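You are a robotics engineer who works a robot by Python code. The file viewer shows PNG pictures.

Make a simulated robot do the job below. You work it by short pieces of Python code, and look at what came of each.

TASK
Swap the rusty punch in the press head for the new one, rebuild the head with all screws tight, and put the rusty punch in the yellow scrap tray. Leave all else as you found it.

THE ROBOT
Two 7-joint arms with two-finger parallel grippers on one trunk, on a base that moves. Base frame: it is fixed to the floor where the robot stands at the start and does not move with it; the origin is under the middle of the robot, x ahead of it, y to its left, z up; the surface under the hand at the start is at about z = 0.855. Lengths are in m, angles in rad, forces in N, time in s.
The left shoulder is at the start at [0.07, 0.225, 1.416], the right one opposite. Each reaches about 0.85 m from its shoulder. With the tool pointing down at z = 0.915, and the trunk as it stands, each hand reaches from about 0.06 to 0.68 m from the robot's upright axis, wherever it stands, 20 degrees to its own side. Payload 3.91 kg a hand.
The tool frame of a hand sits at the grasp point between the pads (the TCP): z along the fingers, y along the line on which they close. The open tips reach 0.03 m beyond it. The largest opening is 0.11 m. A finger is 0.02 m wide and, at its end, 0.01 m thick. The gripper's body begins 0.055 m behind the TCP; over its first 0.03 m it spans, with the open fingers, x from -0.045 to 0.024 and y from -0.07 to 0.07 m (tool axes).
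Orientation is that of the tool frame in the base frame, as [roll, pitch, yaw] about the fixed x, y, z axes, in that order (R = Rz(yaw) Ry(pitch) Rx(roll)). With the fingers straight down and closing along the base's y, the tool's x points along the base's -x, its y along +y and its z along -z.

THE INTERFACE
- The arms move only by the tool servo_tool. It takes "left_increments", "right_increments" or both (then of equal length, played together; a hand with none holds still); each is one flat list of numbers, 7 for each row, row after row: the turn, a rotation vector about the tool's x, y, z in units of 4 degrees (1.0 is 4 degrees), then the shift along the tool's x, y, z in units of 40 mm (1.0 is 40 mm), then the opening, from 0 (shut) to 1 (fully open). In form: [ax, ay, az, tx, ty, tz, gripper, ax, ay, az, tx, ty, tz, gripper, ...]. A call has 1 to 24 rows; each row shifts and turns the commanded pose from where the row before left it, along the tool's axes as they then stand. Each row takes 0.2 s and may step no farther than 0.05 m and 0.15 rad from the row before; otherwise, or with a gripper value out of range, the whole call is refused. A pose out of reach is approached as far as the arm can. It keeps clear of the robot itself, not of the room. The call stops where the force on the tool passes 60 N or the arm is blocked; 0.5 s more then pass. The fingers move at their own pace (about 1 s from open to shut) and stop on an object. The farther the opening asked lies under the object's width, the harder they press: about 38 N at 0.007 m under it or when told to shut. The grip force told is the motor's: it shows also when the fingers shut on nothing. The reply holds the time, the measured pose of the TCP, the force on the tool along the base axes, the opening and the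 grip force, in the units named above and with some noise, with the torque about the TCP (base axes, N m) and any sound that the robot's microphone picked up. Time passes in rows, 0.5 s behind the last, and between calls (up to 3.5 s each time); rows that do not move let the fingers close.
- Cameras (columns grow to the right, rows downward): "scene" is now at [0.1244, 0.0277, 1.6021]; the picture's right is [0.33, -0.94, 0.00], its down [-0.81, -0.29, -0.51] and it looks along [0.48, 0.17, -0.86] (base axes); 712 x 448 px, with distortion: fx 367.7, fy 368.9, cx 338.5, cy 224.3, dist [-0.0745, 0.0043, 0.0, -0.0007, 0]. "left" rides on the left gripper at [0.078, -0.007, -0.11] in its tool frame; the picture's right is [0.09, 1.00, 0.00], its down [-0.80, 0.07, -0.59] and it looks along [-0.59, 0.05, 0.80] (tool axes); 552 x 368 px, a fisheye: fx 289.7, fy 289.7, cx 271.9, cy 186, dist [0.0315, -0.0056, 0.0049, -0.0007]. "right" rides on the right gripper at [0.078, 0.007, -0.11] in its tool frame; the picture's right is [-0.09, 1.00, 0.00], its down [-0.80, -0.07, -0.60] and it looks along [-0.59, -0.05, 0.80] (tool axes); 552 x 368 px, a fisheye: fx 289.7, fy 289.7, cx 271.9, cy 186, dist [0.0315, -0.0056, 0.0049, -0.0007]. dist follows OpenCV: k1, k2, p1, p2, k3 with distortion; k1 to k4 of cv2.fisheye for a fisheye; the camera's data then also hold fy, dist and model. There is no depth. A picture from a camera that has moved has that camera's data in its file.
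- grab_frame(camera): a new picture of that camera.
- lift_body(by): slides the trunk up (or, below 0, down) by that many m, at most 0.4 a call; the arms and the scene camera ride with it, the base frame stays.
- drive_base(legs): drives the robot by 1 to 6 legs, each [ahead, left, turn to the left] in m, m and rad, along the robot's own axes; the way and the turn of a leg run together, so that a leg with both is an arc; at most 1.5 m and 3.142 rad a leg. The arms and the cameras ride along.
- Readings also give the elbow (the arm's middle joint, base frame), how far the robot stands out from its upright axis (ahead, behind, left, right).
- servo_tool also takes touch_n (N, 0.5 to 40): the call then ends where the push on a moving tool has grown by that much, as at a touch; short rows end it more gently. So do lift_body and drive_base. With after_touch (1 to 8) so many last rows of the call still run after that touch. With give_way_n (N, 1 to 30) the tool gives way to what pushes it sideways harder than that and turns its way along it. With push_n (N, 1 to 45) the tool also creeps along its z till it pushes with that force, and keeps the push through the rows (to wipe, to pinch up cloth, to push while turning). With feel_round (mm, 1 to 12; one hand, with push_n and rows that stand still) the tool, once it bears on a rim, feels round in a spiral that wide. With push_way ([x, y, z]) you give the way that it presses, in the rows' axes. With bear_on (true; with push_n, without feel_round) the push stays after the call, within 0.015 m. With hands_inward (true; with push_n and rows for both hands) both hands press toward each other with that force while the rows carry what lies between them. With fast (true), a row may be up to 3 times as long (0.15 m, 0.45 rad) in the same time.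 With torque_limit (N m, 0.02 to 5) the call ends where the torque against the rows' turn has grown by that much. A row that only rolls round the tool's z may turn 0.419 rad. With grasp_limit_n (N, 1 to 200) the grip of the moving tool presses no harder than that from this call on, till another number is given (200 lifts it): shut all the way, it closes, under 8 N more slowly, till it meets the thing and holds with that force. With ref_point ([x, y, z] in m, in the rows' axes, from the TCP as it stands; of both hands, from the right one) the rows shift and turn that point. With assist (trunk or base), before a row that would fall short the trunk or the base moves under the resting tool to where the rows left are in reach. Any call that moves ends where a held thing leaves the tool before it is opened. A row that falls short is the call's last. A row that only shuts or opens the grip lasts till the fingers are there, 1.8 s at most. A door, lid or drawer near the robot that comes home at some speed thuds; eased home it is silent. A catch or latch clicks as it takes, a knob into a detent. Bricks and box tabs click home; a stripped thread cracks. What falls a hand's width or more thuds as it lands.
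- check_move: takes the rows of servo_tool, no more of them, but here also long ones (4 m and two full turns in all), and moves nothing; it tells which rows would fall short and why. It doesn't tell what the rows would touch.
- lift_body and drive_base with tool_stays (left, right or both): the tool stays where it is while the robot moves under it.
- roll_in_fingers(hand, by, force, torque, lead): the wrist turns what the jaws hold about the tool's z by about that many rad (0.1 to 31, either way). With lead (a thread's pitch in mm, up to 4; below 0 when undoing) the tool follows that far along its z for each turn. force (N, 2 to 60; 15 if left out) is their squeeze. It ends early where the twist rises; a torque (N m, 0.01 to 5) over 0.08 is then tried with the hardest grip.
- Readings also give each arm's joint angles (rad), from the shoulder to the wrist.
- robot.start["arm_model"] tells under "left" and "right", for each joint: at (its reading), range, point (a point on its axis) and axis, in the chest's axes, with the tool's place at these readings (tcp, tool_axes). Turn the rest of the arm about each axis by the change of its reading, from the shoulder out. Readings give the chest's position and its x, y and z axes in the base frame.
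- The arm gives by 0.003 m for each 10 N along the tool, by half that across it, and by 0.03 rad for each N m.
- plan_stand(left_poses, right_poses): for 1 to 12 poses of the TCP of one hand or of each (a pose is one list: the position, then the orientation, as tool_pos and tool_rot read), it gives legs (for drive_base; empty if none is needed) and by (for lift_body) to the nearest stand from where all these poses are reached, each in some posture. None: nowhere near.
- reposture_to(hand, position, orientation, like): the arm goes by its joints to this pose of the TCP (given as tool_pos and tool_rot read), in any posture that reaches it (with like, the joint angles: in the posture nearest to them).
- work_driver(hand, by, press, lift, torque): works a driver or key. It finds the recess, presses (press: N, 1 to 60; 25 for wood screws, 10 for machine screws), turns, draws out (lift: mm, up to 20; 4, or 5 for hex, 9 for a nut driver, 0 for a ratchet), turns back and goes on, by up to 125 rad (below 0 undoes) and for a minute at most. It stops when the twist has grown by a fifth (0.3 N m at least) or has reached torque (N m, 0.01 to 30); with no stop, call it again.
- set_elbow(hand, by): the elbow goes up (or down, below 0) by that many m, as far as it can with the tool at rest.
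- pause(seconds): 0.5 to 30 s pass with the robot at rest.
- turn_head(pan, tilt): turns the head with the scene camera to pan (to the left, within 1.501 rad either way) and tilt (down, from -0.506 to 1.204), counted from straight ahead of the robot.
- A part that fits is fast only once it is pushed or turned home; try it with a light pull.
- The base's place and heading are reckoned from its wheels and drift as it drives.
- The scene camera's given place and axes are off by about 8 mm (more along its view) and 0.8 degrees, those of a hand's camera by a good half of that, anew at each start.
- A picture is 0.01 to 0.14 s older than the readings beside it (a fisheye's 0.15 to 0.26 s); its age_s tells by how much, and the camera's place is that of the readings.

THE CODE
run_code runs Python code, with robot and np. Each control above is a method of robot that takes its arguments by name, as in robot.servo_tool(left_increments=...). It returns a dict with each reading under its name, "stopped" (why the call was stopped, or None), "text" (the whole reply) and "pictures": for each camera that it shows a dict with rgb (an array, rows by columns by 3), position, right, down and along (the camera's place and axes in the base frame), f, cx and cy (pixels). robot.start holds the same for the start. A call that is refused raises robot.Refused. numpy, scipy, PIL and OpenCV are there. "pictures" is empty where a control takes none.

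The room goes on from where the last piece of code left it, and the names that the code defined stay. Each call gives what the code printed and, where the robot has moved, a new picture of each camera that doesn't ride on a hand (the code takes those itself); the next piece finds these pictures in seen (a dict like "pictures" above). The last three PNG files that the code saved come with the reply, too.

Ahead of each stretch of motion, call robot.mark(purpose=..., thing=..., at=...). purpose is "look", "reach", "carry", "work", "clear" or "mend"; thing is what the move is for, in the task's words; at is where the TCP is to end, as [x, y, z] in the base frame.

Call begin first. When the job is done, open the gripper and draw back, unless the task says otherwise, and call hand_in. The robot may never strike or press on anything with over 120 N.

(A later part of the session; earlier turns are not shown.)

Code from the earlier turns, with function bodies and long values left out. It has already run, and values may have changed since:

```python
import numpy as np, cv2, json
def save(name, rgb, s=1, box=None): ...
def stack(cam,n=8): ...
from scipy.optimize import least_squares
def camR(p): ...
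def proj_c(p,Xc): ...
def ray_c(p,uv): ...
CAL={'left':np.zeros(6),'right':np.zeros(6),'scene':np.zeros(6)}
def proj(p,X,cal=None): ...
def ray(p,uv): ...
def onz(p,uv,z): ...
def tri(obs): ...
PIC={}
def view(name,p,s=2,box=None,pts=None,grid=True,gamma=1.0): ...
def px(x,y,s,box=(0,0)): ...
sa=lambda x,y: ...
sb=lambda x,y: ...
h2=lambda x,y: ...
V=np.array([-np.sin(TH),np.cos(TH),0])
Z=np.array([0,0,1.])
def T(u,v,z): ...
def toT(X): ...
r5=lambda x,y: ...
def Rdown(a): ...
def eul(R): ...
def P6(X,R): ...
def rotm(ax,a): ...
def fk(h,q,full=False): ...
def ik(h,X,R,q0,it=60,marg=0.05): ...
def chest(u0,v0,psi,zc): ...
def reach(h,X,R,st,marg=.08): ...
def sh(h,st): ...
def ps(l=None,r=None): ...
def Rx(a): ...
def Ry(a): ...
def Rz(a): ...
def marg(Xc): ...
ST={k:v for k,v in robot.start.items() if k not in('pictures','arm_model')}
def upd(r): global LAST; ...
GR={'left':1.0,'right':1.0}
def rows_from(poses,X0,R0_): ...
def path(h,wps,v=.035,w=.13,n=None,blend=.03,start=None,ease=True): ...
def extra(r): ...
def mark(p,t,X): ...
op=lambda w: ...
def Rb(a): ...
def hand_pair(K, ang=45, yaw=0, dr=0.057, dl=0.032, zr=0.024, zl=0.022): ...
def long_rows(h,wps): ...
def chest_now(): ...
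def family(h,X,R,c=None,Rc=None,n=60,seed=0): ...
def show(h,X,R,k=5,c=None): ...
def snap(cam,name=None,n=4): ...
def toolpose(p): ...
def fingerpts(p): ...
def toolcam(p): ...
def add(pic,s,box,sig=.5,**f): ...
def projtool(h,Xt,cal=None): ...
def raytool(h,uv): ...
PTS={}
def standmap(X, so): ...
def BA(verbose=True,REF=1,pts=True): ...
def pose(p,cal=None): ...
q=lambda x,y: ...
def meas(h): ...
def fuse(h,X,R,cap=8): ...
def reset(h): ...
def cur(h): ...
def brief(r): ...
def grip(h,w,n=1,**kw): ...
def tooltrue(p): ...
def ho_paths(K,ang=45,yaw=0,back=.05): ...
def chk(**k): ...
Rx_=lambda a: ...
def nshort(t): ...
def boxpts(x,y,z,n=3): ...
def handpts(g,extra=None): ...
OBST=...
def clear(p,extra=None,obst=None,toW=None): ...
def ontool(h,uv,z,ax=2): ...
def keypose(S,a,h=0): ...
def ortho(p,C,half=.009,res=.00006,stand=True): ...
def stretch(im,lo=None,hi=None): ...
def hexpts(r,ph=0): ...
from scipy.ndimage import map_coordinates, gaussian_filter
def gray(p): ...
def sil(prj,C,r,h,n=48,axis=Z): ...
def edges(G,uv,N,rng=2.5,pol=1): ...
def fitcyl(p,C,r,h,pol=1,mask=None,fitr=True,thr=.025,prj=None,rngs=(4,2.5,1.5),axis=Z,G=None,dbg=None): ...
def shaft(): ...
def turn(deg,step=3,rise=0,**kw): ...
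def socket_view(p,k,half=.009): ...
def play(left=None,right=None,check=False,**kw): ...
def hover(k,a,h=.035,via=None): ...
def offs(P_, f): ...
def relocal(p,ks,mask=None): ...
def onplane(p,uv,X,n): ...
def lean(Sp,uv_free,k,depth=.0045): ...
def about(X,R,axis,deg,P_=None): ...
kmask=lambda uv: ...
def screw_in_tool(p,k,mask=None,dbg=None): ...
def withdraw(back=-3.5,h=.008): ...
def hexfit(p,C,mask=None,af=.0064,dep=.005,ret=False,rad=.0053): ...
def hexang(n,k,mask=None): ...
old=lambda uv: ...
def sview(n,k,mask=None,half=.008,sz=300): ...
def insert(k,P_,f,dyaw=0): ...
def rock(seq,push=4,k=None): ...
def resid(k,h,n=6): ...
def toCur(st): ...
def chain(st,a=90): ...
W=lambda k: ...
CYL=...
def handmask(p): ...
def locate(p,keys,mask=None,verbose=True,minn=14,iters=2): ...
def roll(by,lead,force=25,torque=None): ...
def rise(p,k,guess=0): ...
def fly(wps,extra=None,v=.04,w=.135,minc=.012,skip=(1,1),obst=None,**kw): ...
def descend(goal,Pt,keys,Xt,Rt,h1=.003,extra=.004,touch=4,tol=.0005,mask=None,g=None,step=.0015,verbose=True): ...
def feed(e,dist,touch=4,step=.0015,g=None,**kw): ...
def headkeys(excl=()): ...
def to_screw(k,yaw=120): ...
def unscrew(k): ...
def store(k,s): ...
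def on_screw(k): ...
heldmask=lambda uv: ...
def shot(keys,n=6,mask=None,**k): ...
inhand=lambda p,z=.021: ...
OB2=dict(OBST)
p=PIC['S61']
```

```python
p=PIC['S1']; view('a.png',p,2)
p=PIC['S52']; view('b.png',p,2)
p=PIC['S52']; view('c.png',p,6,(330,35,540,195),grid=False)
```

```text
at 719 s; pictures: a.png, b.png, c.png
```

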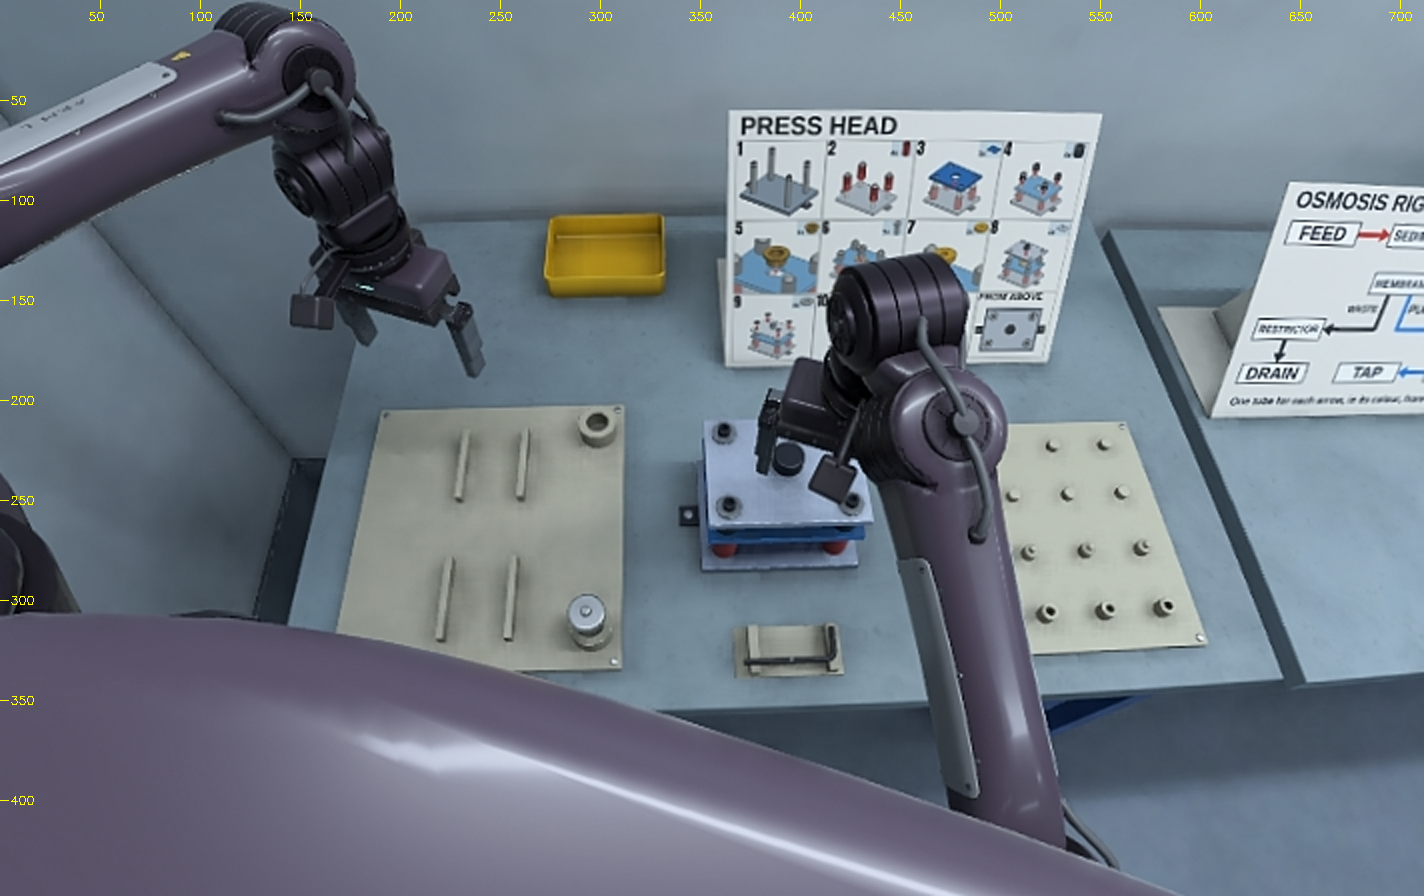

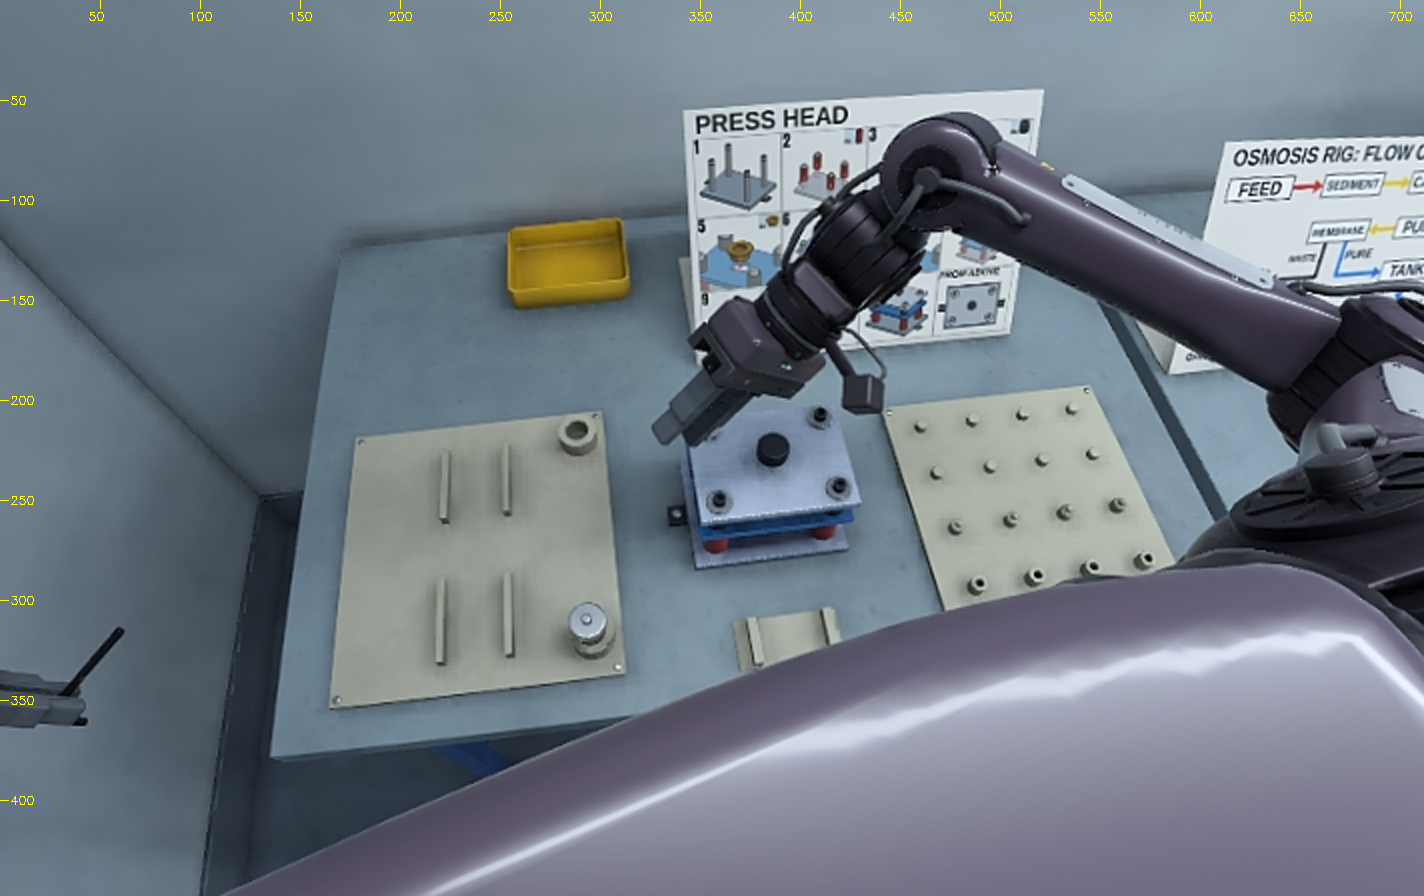

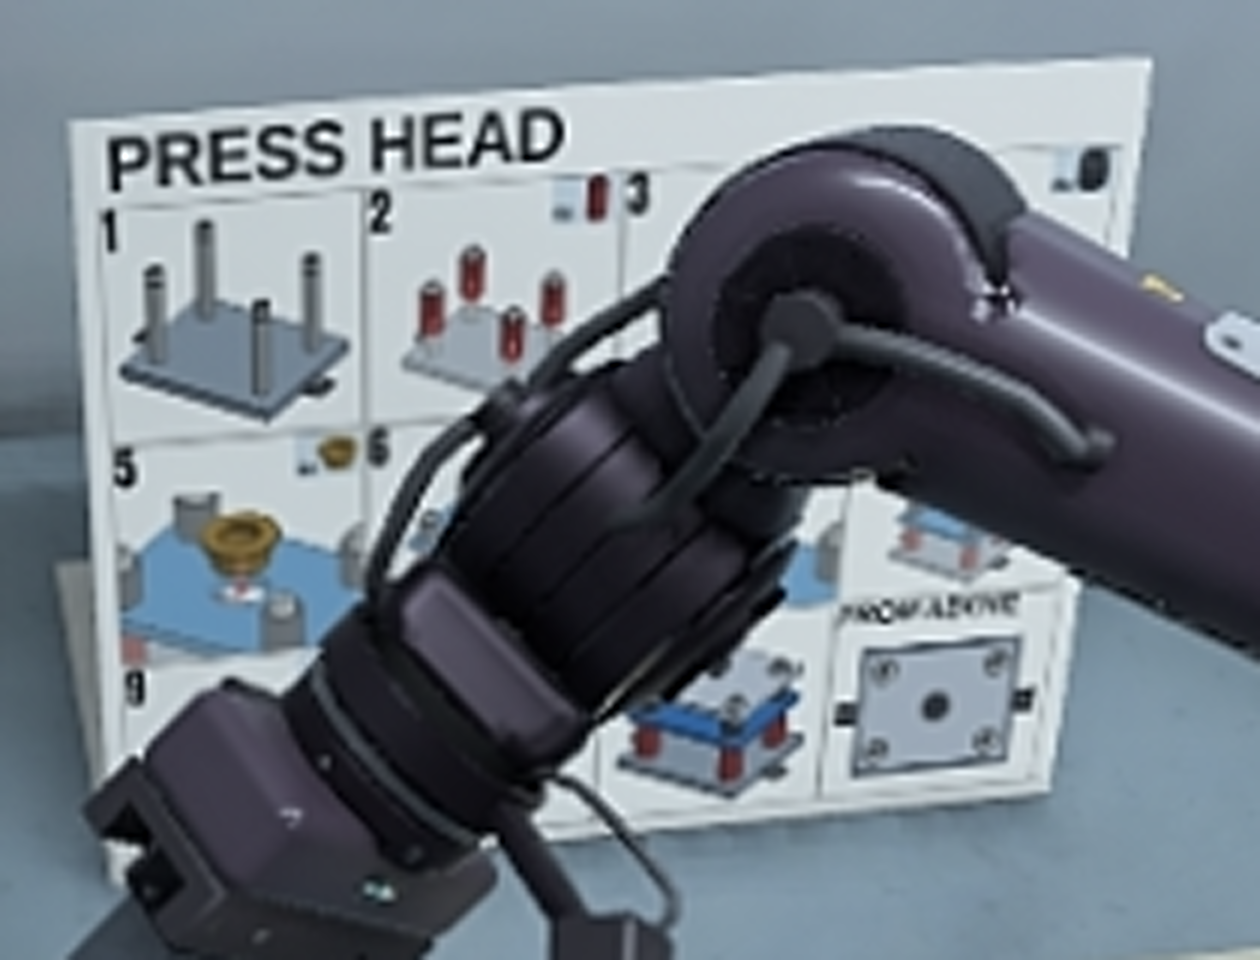

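```python
X,R=cur('right'); g=GR['right']; print(g,toT(X))
mark('carry','top plate',X-.0025*Z)
r=play(right=[(X-.0008*Z,R,g),(X-.0016*Z,R,g),(X-.0024*Z,R,g),(X-.0024*Z,R,g),(X-.0024*Z,R,g)],free=False)
p=snap('right','PK5',4); view('a.png',p,2.5)
```

```text
0 [0.4467 0.3595 0.9238]
t=720.5 stopped=None
 l T[0.3391 0.6385 1.0792] err[-0.8  0.9  0.2]/[-0.1 -0.1  0.1] yaw -51.5 z[ 0.103 -0.327 -0.939] F[ 0.1  0.3 -0.6] M[-0.02  0.02 -0.01] op 0.0047 gf 38
 r T[0.4479 0.3591 0.9237] err[ 1.2 -0.5  2.3]/[-0.2  0.  -0. ] yaw -179.6 z[-0.001 -0.001 -1.   ] F[1.1 2.2 2. ] M[-0.13  0.    0.03] op 0.0316 gf 38 {'left_mean force': [-0.36, -0.12, -0.35], 'right_mean force': [0.97, 2.26, 1.85], "right joints allow a turn about the tool's z of": [4.189, -3.316]}
at 721 s; pictures: scene, a.png
```

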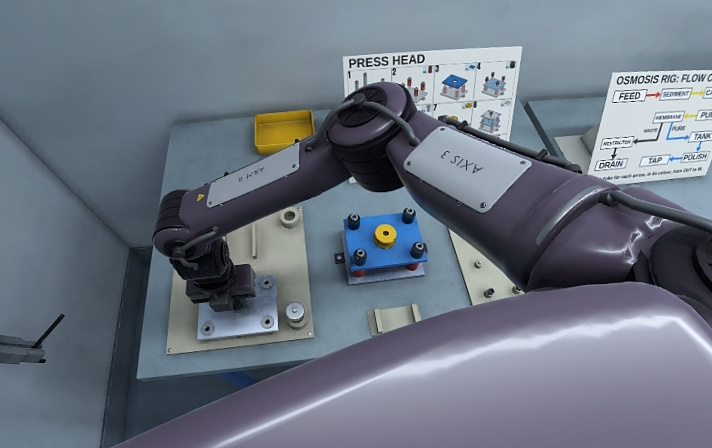

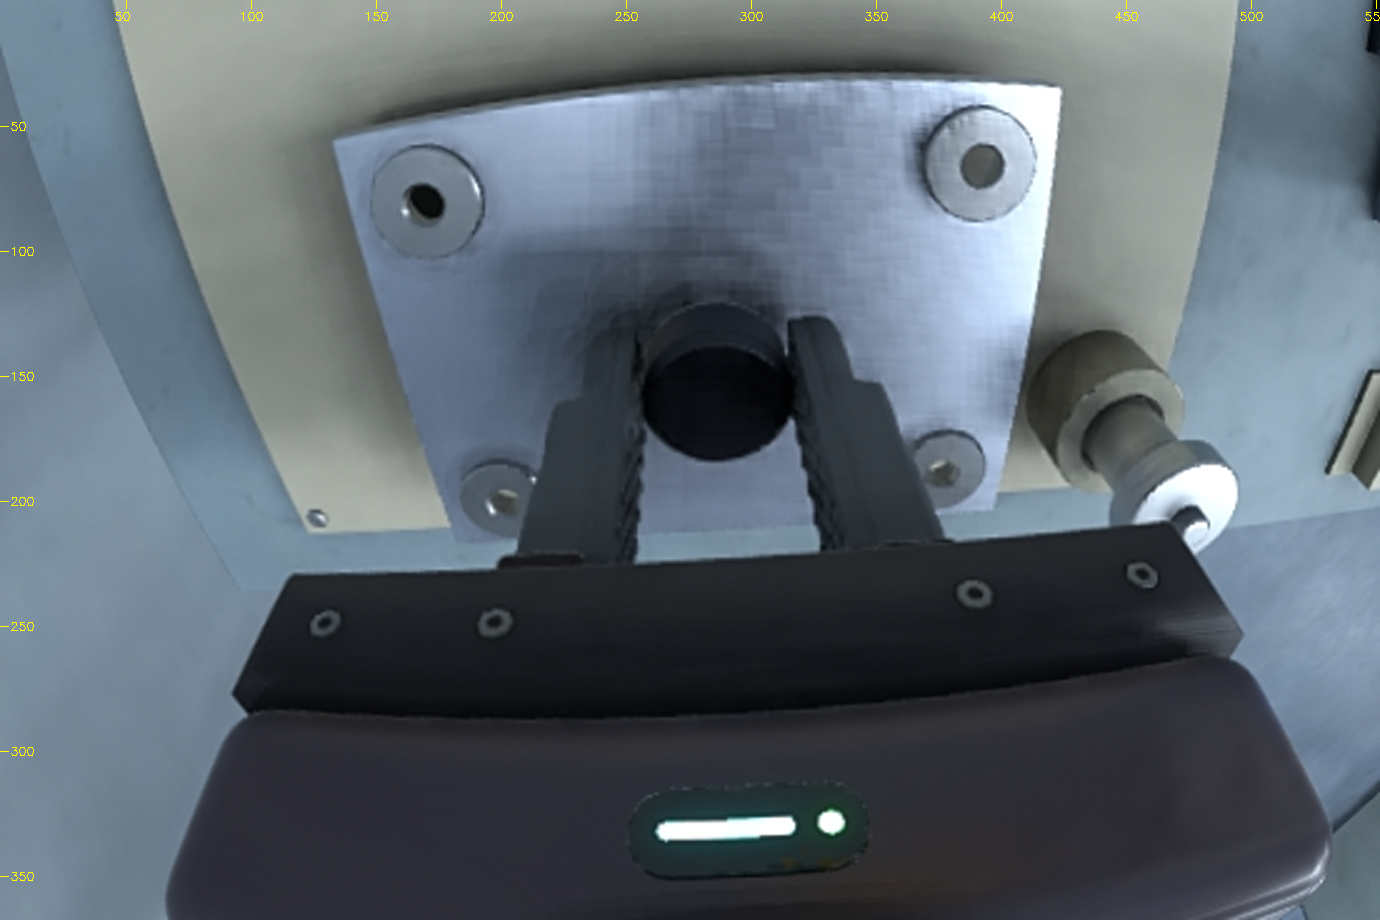

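```python
X,R=cur('right'); RAILPOSE=(meas('right')[0].copy(),R.copy(),X.copy())
HC=W('knob'); print(toT(HC))
mark('clear','top plate',X+.05*Z)
g=op(.06)
r=play(right=[(X,R,op(.04)),(X+.001*Z,R,op(.05)),(X+.002*Z,R,g)],free=False,quiet=True)
p=snap('right','PK6',4); view('a.png',p,2.5); print(brief(r))
Xa=T(.525,.135,1.02)
mark('reach','yellow disc',np.r_[HC[:2],.97])
r=fly([(X+.075*Z,R,g),(Xa,R,g)],obst=OB2,skip=(2,0))
print(brief(r))
p=snap('right','D0',6); view('b.png',p,2.5)
```

```text
[0.5435 0.0422 0.9838]
t=722.9 stopped=None
 l T[0.3391 0.6384 1.0794] err[-0.8  0.8  0.4]/[-0.1 -0.1  0.1] yaw -51.5 z[ 0.103 -0.327 -0.939] F[-0.4 -0.3  0.2] M[ 0.03 -0.01  0.  ] op 0.0047 gf 38
 r T[0.4477 0.3604 0.923 ] err[ 1.   0.9 -0.4]/[-0.1  0.1 -0. ] yaw -179.6 z[-0.002  0.001 -1.   ] F[ 0.2 -0.1  0.2] M[ 0.01  0.01 -0.03] op 0.0602 gf 0
t=725.4 stopped=None
 l T[0.3389 0.6386 1.0794] err[-0.9  0.9  0.4]/[0.  0.  0.1] yaw -51.4 z[ 0.1   -0.325 -0.94 ] F[ 0.1 -0.  -1.4] M[-0.01  0.    0.03] op 0.0047 gf 38
 r T[0.5242 0.1348 1.0207] err[-0.5 -0.1  0.5]/[-0.1 -0.  -0.1] yaw -179.7 z[-0.     0.001 -1.   ] F[-0.   0.2  0.7] M[ 0.03 -0.   -0.02] op 0.0602 gf 0
at 725 s; pictures: scene, a.png, b.png
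```

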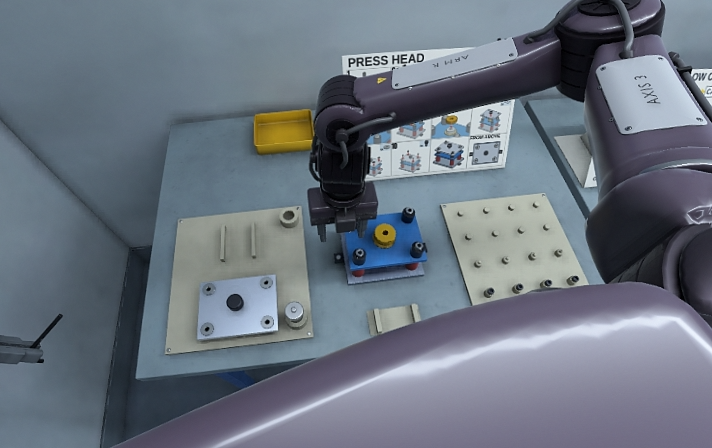

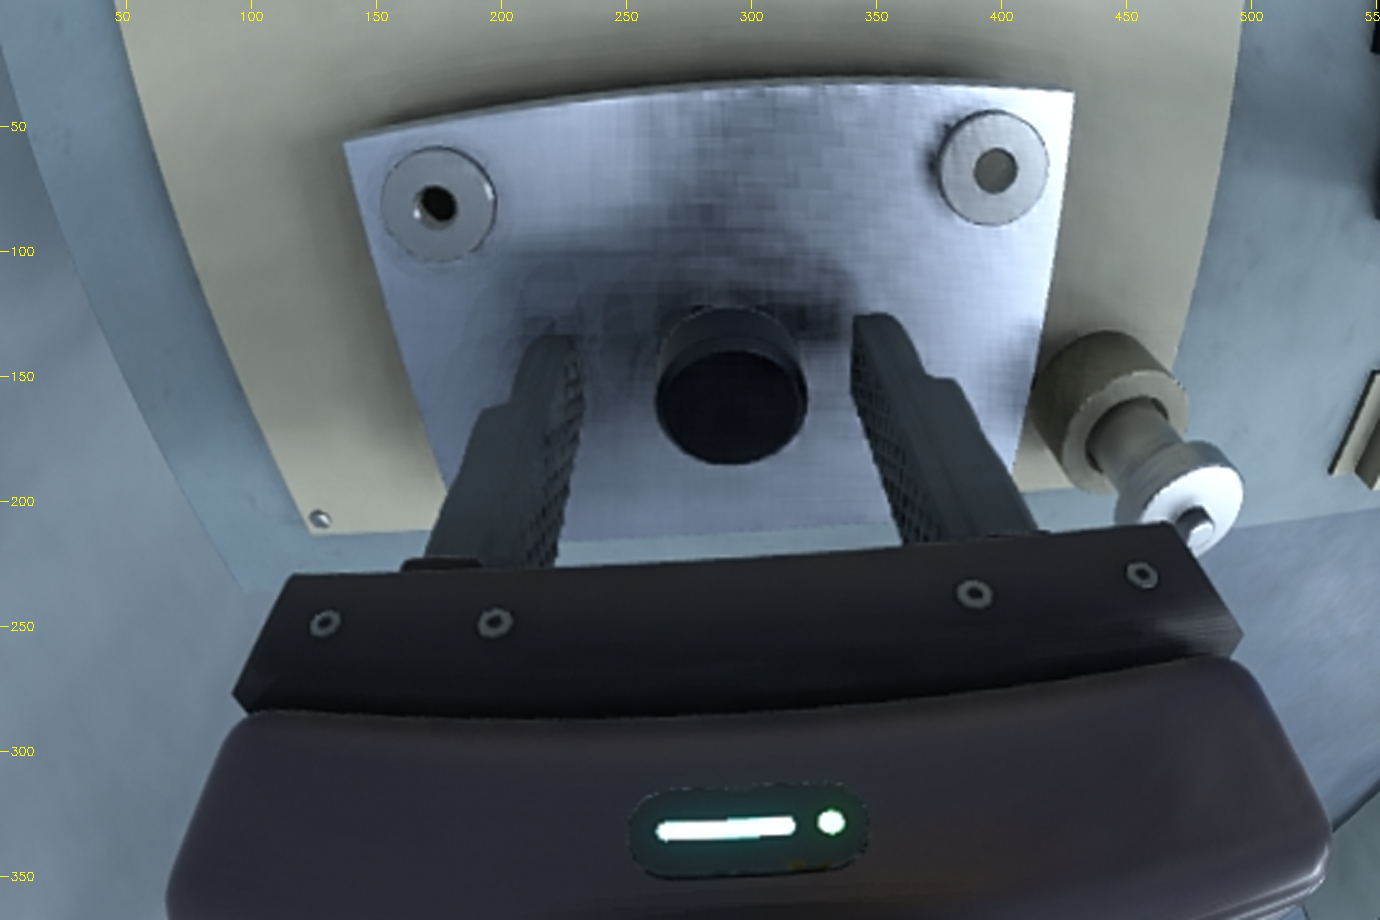

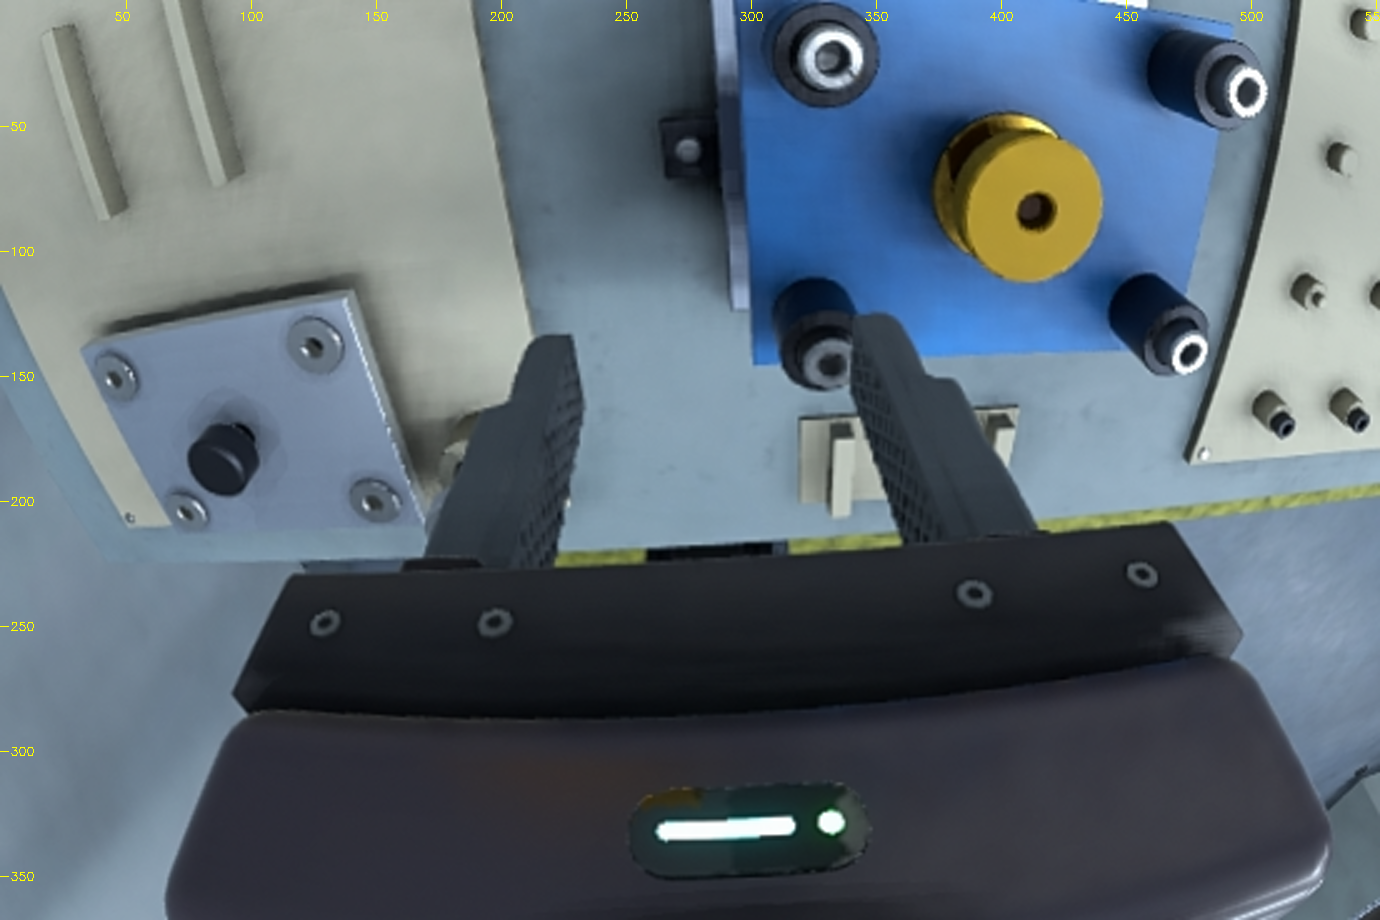

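```python
X,R=cur('right'); g=GR['right']
Xh=np.r_[HC[:2],.997]
OB3=dict(OB2); OB3['head']=((0.477, 0.611), (-0.04, 0.131), (0.85, 0.957))
r=fly([(np.r_[HC[:2],1.012]+.01*V,R,g),(Xh,R,g)],obst=OB3,v=.025,minc=.007)
print(brief(r))
p=snap('right','D1',8); view('a.png',p,2.5)
view('b.png',PIC['D0'],10,(360,35,460,125),gamma=.7)
view('c.png',PIC['D1'],10,(235,40,335,150),gamma=.7)
```

```text
t=727.2 stopped=None
 l T[0.3394 0.6382 1.0792] err[-0.5  0.6  0.2]/[-0.  0. -0.] yaw -51.5 z[ 0.1   -0.326 -0.94 ] F[0.2 0.2 0. ] M[-0.02 -0.    0.04] op 0.0047 gf 38
 r T[0.544  0.0389 0.9974] err[ 0.4 -2.5  0.3]/[-0.1 -0.  -0.1] yaw -179.7 z[-0.     0.001 -1.   ] F[-0.1 -0.7  0.5] M[-0.02  0.02  0.04] op 0.0602 gf 0
at 727 s; pictures: scene, a.png, b.png, c.png
```

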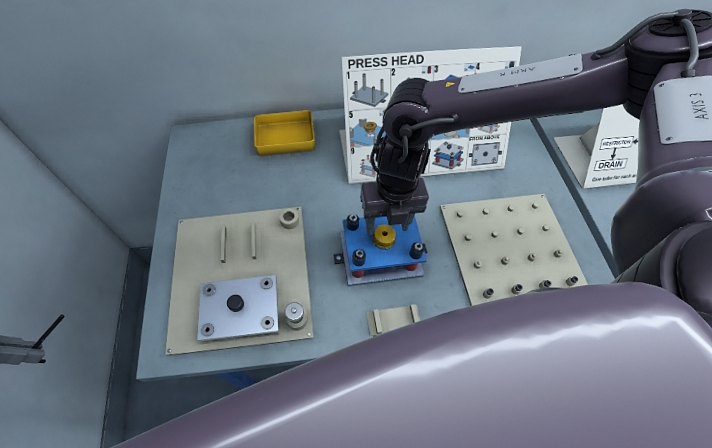

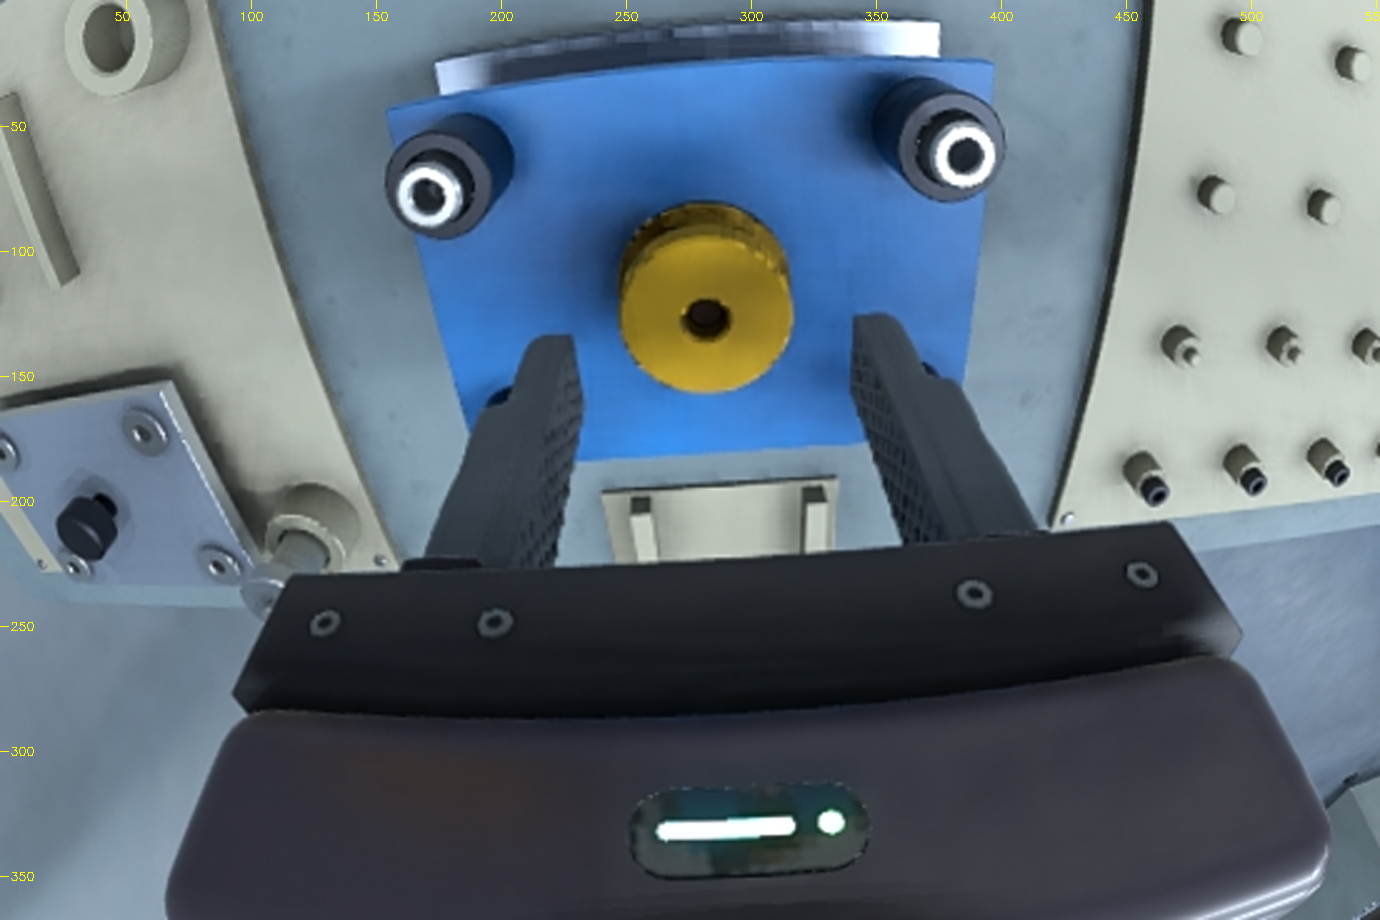

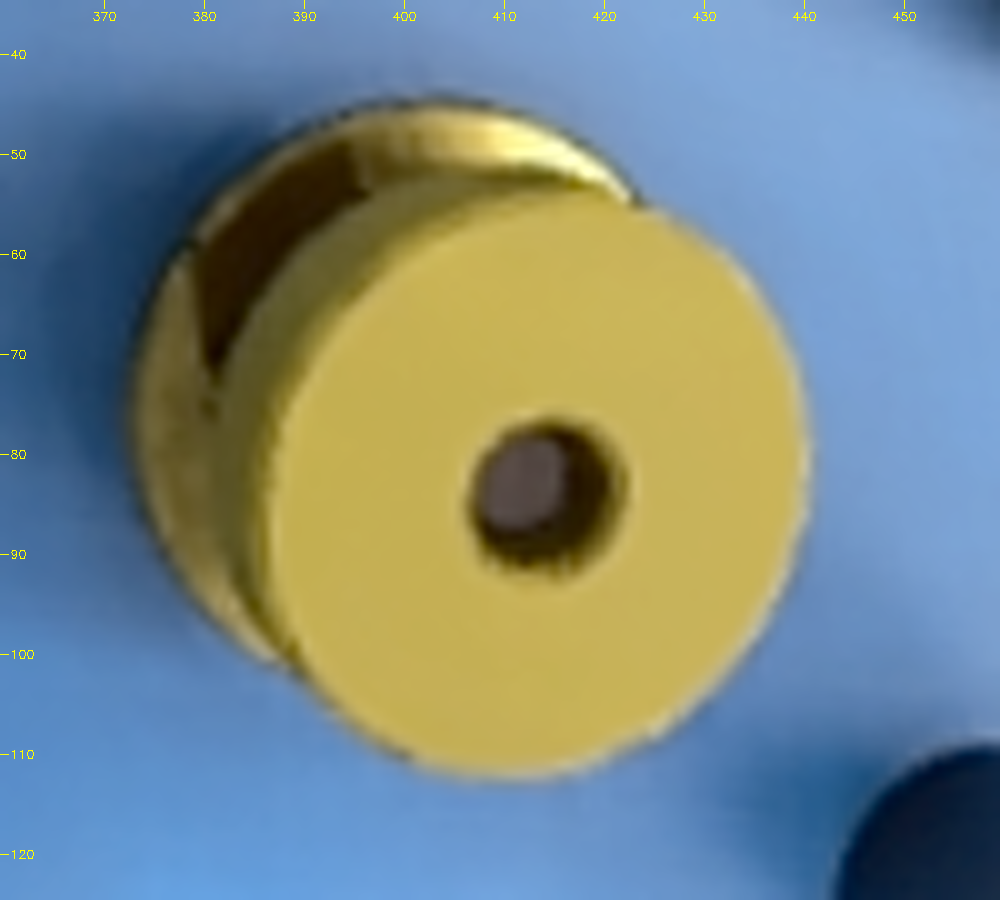

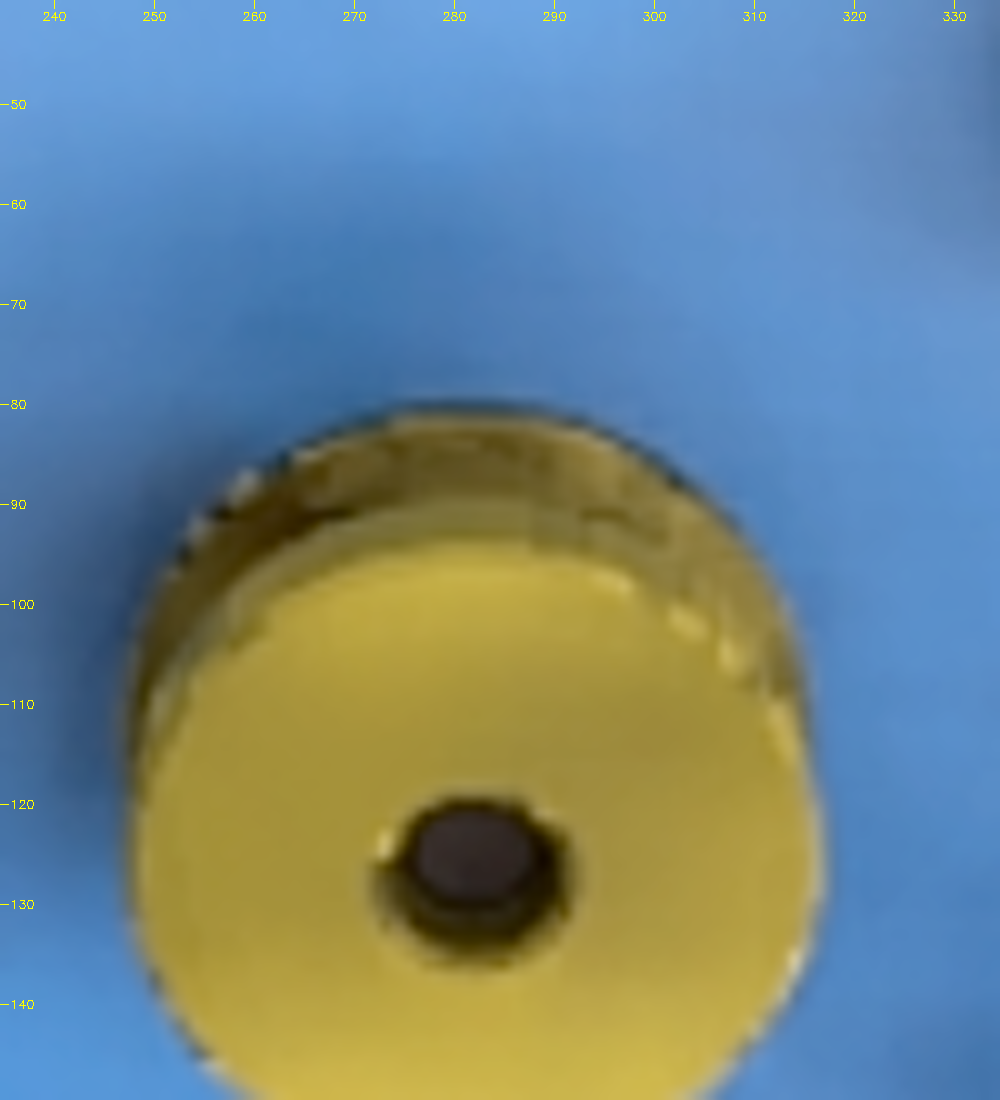

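```python
D0,D1=PIC['D0'],PIC['D1']
def t2(a,b): 
    X,res=tri([(D0,px(*a,2.5)),(D1,px(*b,2.5))]); return toT(X).round(4),res
print('FL',t2((829,58),(428,196)))
print('FR',t2((1247,91),(965,154)))
X,res=tri([(D0,np.array([414.3,84.2])),(D1,np.array([282.2,127.5]))]); print('disc',toT(X),res)
print('blue FR corner',t2((1233,25),(993,62)))
```

```text
FL (array([0.5832, 0.1037, 0.9484]), [array([0.2, 0.7]), array([-0.3, -0.7])])
FR (array([ 0.5848, -0.0197,  0.9514]), [array([-0., -0.]), array([0., 0.])])
disc [0.5412 0.0412 0.942 ] [array([0. , 0.1]), array([-0. , -0.1])]
blue FR corner (array([ 0.6028, -0.0394,  0.9169]), [array([0., 0.]), array([-0., -0.])])
at 727 s; pictures: none, as the robot has not moved
```

```python
def chan(p,w):
    return gaussian_filter(((p['rgb'].astype(float)/255)**.8)@np.array(w,float),.5)
def circ(p,uv0,z,r,h=0,pol=1,G=None,mask=None,rngs=(3,2,1.2),fitr=True):
    C=onz(p,np.array(uv0,float),z); hm=handmask(p); mk=hm if mask is None else (lambda q:hm(q)|mask(q))
    f=fitcyl(p,C,r,h,pol=pol,mask=mk,G=G,rngs=rngs,fitr=fitr)
    return (proj(p,f[0])[0],)+f if f else None
obs={}
for nm,d in {'D0':{'FL':(829,58),'FR':(1247,91),'NR':(1189,353),'NL':(829,364)},'D1':{'FL':(428,196),'FR':(965,154)}}.items():
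    p=PIC[nm]
    for k,xy in d.items():
        f=circ(p,px(*xy,2.5),.953,.004); obs[nm,k]=f[0]; print(nm,k,f[0].round(2),toT(f[1]).round(4),np.round(f[2:],4), 'model',toT(W('s'+k)).round(4))
for nm,uv in (('D0',(414.3,84.2)),('D1',(282.2,127.5))):
    p=PIC[nm]; f=circ(p,uv,.945,.0055,pol=1,G=chan(p,[.5,.5,0])); obs[nm,'disc']=f[0]; print(nm,'disc hole',f[0].round(2),toT(f[1]).round(4),np.round(f[2:],4))
def resf(x):
    o=[]
    for i,nm in enumerate(('D0','D1')):
        p=PIC[nm]; d=x[6*i:6*i+6]; o.append(d/np.array([.0012]*3+[.001]*3))
        for (n2,k),uv in obs.items():
            if n2!=nm: continue
            X=x[13:16] if k=='disc' else np.r_[W('s'+k)[:2],x[12]]
            o.append((proj(p,X,CAL['right']+d)[0]-uv)/.2)
    return np.concatenate(o)
o=least_squares(resf,np.r_[np.zeros(12),.953,HC[:2],.945],x_scale=.001)
sd=np.sqrt(np.diag(np.linalg.inv(o.jac.T@o.jac)))
print(o.x[:12].round(4),'post z',o.x[12],sd[12],'disc',toT(o.x[13:]),sd[13:],o.fun.round(1))
D0['d']=o.x[:6]; D1['d']=o.x[6:12]; PZ=o.x[12]; DISC=o.x[13:16]
```

```text
D0 FL [332.72  23.24] [0.5839 0.1038 0.953 ] [ 0.0045 46.      0.0957] model [0.5849 0.1021 0.9691]
D0 FR [498.85  36.61] [ 0.5846 -0.0188  0.953 ] [ 0.0043 48.      0.0968] model [ 0.5857 -0.0173  0.9691]
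D0 NR [475.63 141.37] [ 0.4992 -0.0192  0.953 ] [ 0.0042 48.      0.0776] model [ 0.502  -0.018   0.9689]
D0 NL [332.33 145.46] [0.4992 0.1031 0.953 ] [ 0.0039 41.      0.1558] model [0.5013 0.1016 0.9688]
D1 FL [170.22  78.38] [0.5838 0.1022 0.953 ] [ 0.0044 38.      0.061 ] model [0.5849 0.1021 0.9691]
D1 FR [385.84  62.21] [ 0.5847 -0.0192  0.953 ] [ 0.0043 48.      0.1061] model [ 0.5857 -0.0173  0.9691]
D0 disc hole [413.45  84.06] [0.5423 0.0435 0.945 ] [ 0.0056 40.      0.0708]
D1 disc hole [282.07 127.14] [0.5428 0.0413 0.945 ] [ 0.0055 39.      0.0914]
[-0.0005 -0.0002 -0.0016  0.0023 -0.0009  0.     -0.     -0.0003  0.     -0.0009  0.     -0.0006] post z 0.9561021877111807 0.0007285824146260576 disc [0.5434 0.0421 0.9461] [0.0002 0.0002 0.0008] [-0.4 -0.2 -1.4  2.3 -0.9  0.   1.5 -0.8 -1.2 -0.9 -0.5 -0.6  0.1  2.4 -0.1 -0.3 -0.  -0.2  0.  -0.9  0.  -0.6 -0.2 -0.2 -0.1 -0.   0.1  0.2]
at 727 s; pictures: none, as the robot has not moved
```

```python
def ring_pts(C,r,n=72): a=np.arange(n)*2*np.pi/n; return C+r*np.c_[np.cos(a),np.sin(a),0*a]
for p in (D0,D1):
    G=chan(p,[-.7,-.3,1])  # yellow is dark here
    f=fitcyl(p,DISC,.021,0,pol=1,G=G,mask=lambda q,p=p:(q[:,1]<proj(p,DISC)[0,1]+(3 if p is D1 else 12))&((q[:,0]<proj(p,DISC)[0,0]+10)|(p is D1)))
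    print(toT(f[0]),f[1:])
# lower edge of the disc and of the flange along the direction toward the camera
def zat(p,uv,r,C=None):
    C=DISC if C is None else C
    o,d=ray(p,np.array(uv,float)); d=d[0]; a=d[:2]@d[:2]; b=2*d[:2]@(o[:2]-C[:2]); c=(o[:2]-C[:2])@(o[:2]-C[:2])-r*r
    t=(-b-np.sqrt(b*b-4*a*c))/(2*a); return (o+t*d)[2]
r=f[1]
print('D0 top edge',zat(D0,px(330,305,10,(360,35)),r),'bottom edge',zat(D0,px(283,258,10,(360,35)),r),'flange lower',zat(D0,px(200,232,10,(360,35)),r),'flange upper',zat(D0,px(218,222,10,(360,35)),r))
print('D1 top edge',zat(D1,px(470,542,10,(235,40)),r),'bottom edge',zat(D1,px(470,500,10,(235,40)),r),'flange',zat(D1,px(470,412,10,(235,40)),r))
print('blue corner',toT(tri([(D0,px(1233,25,2.5)),(D1,px(993,62,2.5))])[0]))
pts=np.vstack([proj(D0,ring_pts(DISC,r)),proj(D0,ring_pts(DISC-.008*Z,r)),proj(D0,ring_pts(DISC-.022*Z,r))])
view('a.png',D0,10,(360,35,460,125),pts=pts,gamma=.7)
pts=np.vstack([proj(D1,ring_pts(DISC,r)),proj(D1,ring_pts(DISC-.008*Z,r)),proj(D1,ring_pts(DISC-.022*Z,r))])
view('b.png',D1,10,(235,70,335,165),pts=pts,gamma=.7)
Xt,Rt=tooltrue(D1); print('TCP',toT(Xt),'cmd',toT(cur('right')[0]),'disc in tool',Rt.T@(DISC-Xt))
```

```text
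[0.5433 0.042  0.9461] (np.float64(0.02177716719490431), 30, 0.03569789552842763)
[0.5434 0.0421 0.9461] (np.float64(0.021726125123628516), 23, 0.0937985947889993)
D0 top edge 0.9460583268751812 bottom edge 0.9352196805868234 flange lower 0.920534706556001 flange upper 0.9220485677655732
D1 top edge 0.9450194149322535 bottom edge 0.9369912074075921 flange 0.9176689692261518
blue corner [ 0.6036 -0.0367  0.922 ]
TCP [0.5439 0.0406 0.9981] cmd [0.5436 0.0414 0.9971] disc in tool [-0.0005 -0.0016  0.052 ]
at 727 s; pictures: a.png, b.png
```

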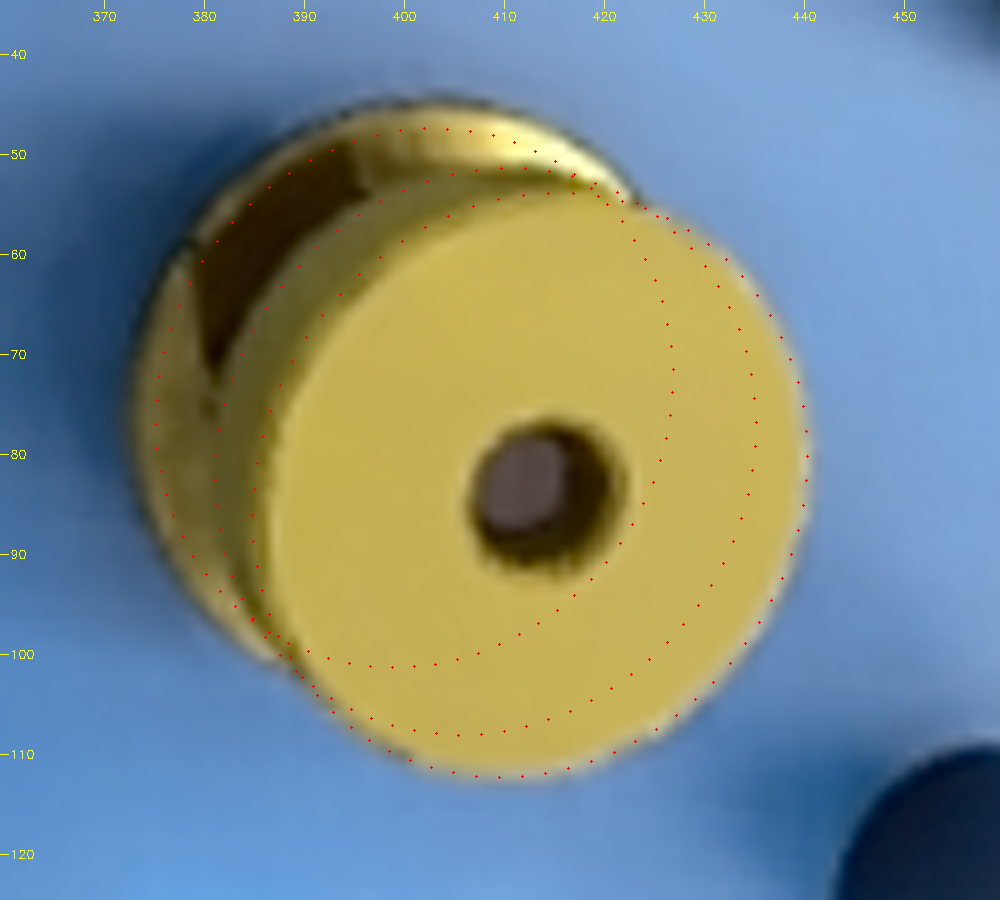

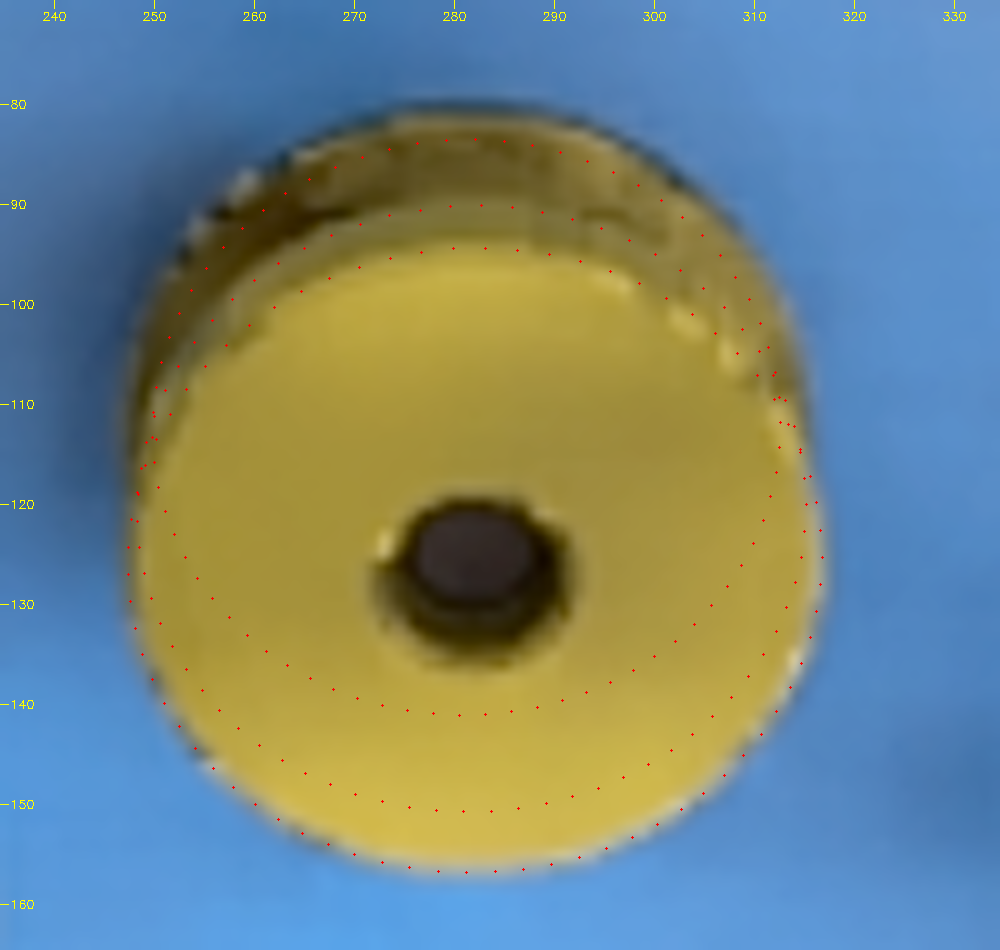

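```python
for k in ('FL','FR','NL','NR'):
    PTS['h'+k]=np.r_[PTS['s'+k][:2],PZ]; CYL['h'+k]=(.0043,0,1)
POSTS=['hFL','hFR','hNL','hNR']
X,R=cur('right'); g=op(.054)
Xg=X+(DISC+.0225*Z-Xt)-.0005*V
mark('reach','yellow disc',Xg)
r=play(right=path('right',[(np.r_[Xg[:2],Xg[2]+.015],R,g),(Xg,R,g)],v=.011,blend=.005),free=False,touch_n=6)
p,Xt,Rt=shot(POSTS,mask=lambda q:np.zeros(len(q),bool)); PIC['D2']=p
f=fitcyl(p,DISC,.0055,0,pol=1,G=chan(p,[.5,.5,0])); print('disc in tool',Rt.T@(f[0]-Xt),f[1:])
view('a.png',p,4,(150,10,430,240),gamma=.7)
```

```text
t=729.0 stopped=None
 l T[0.3392 0.6381 1.0795] err[-0.7  0.4  0.5]/[-0.  0. -0.] yaw -51.5 z[ 0.1   -0.326 -0.94 ] F[-0.1  0.3 -1. ] M[-0.02 -0.    0.03] op 0.0047 gf 38
 r T[0.5432 0.0426 0.9674] err[ 0.1  0.2 -0.2]/[ 0.   0.1 -0.1] yaw -179.7 z[-0.002  0.003 -1.   ] F[-0.9 -0.3 -0.6] M[ 0.02 -0.04  0.01] op 0.0544 gf 0 {"right joints allow a turn about the tool's z of": [3.665, -2.618]}
 locate [('hFL', [-0.0, -0.0]), ('hFR', [0.1, 0.0])] TCP [0.543  0.0431 0.9675] vs cmd [-0.1  0.7 -0. ] vs read [-0.2  0.5  0.1]
disc in tool [0.0006 0.0011 0.0215] (np.float64(0.005451416224768004), 39, 0.1377614486754858)
at 729 s; pictures: scene, a.png
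```

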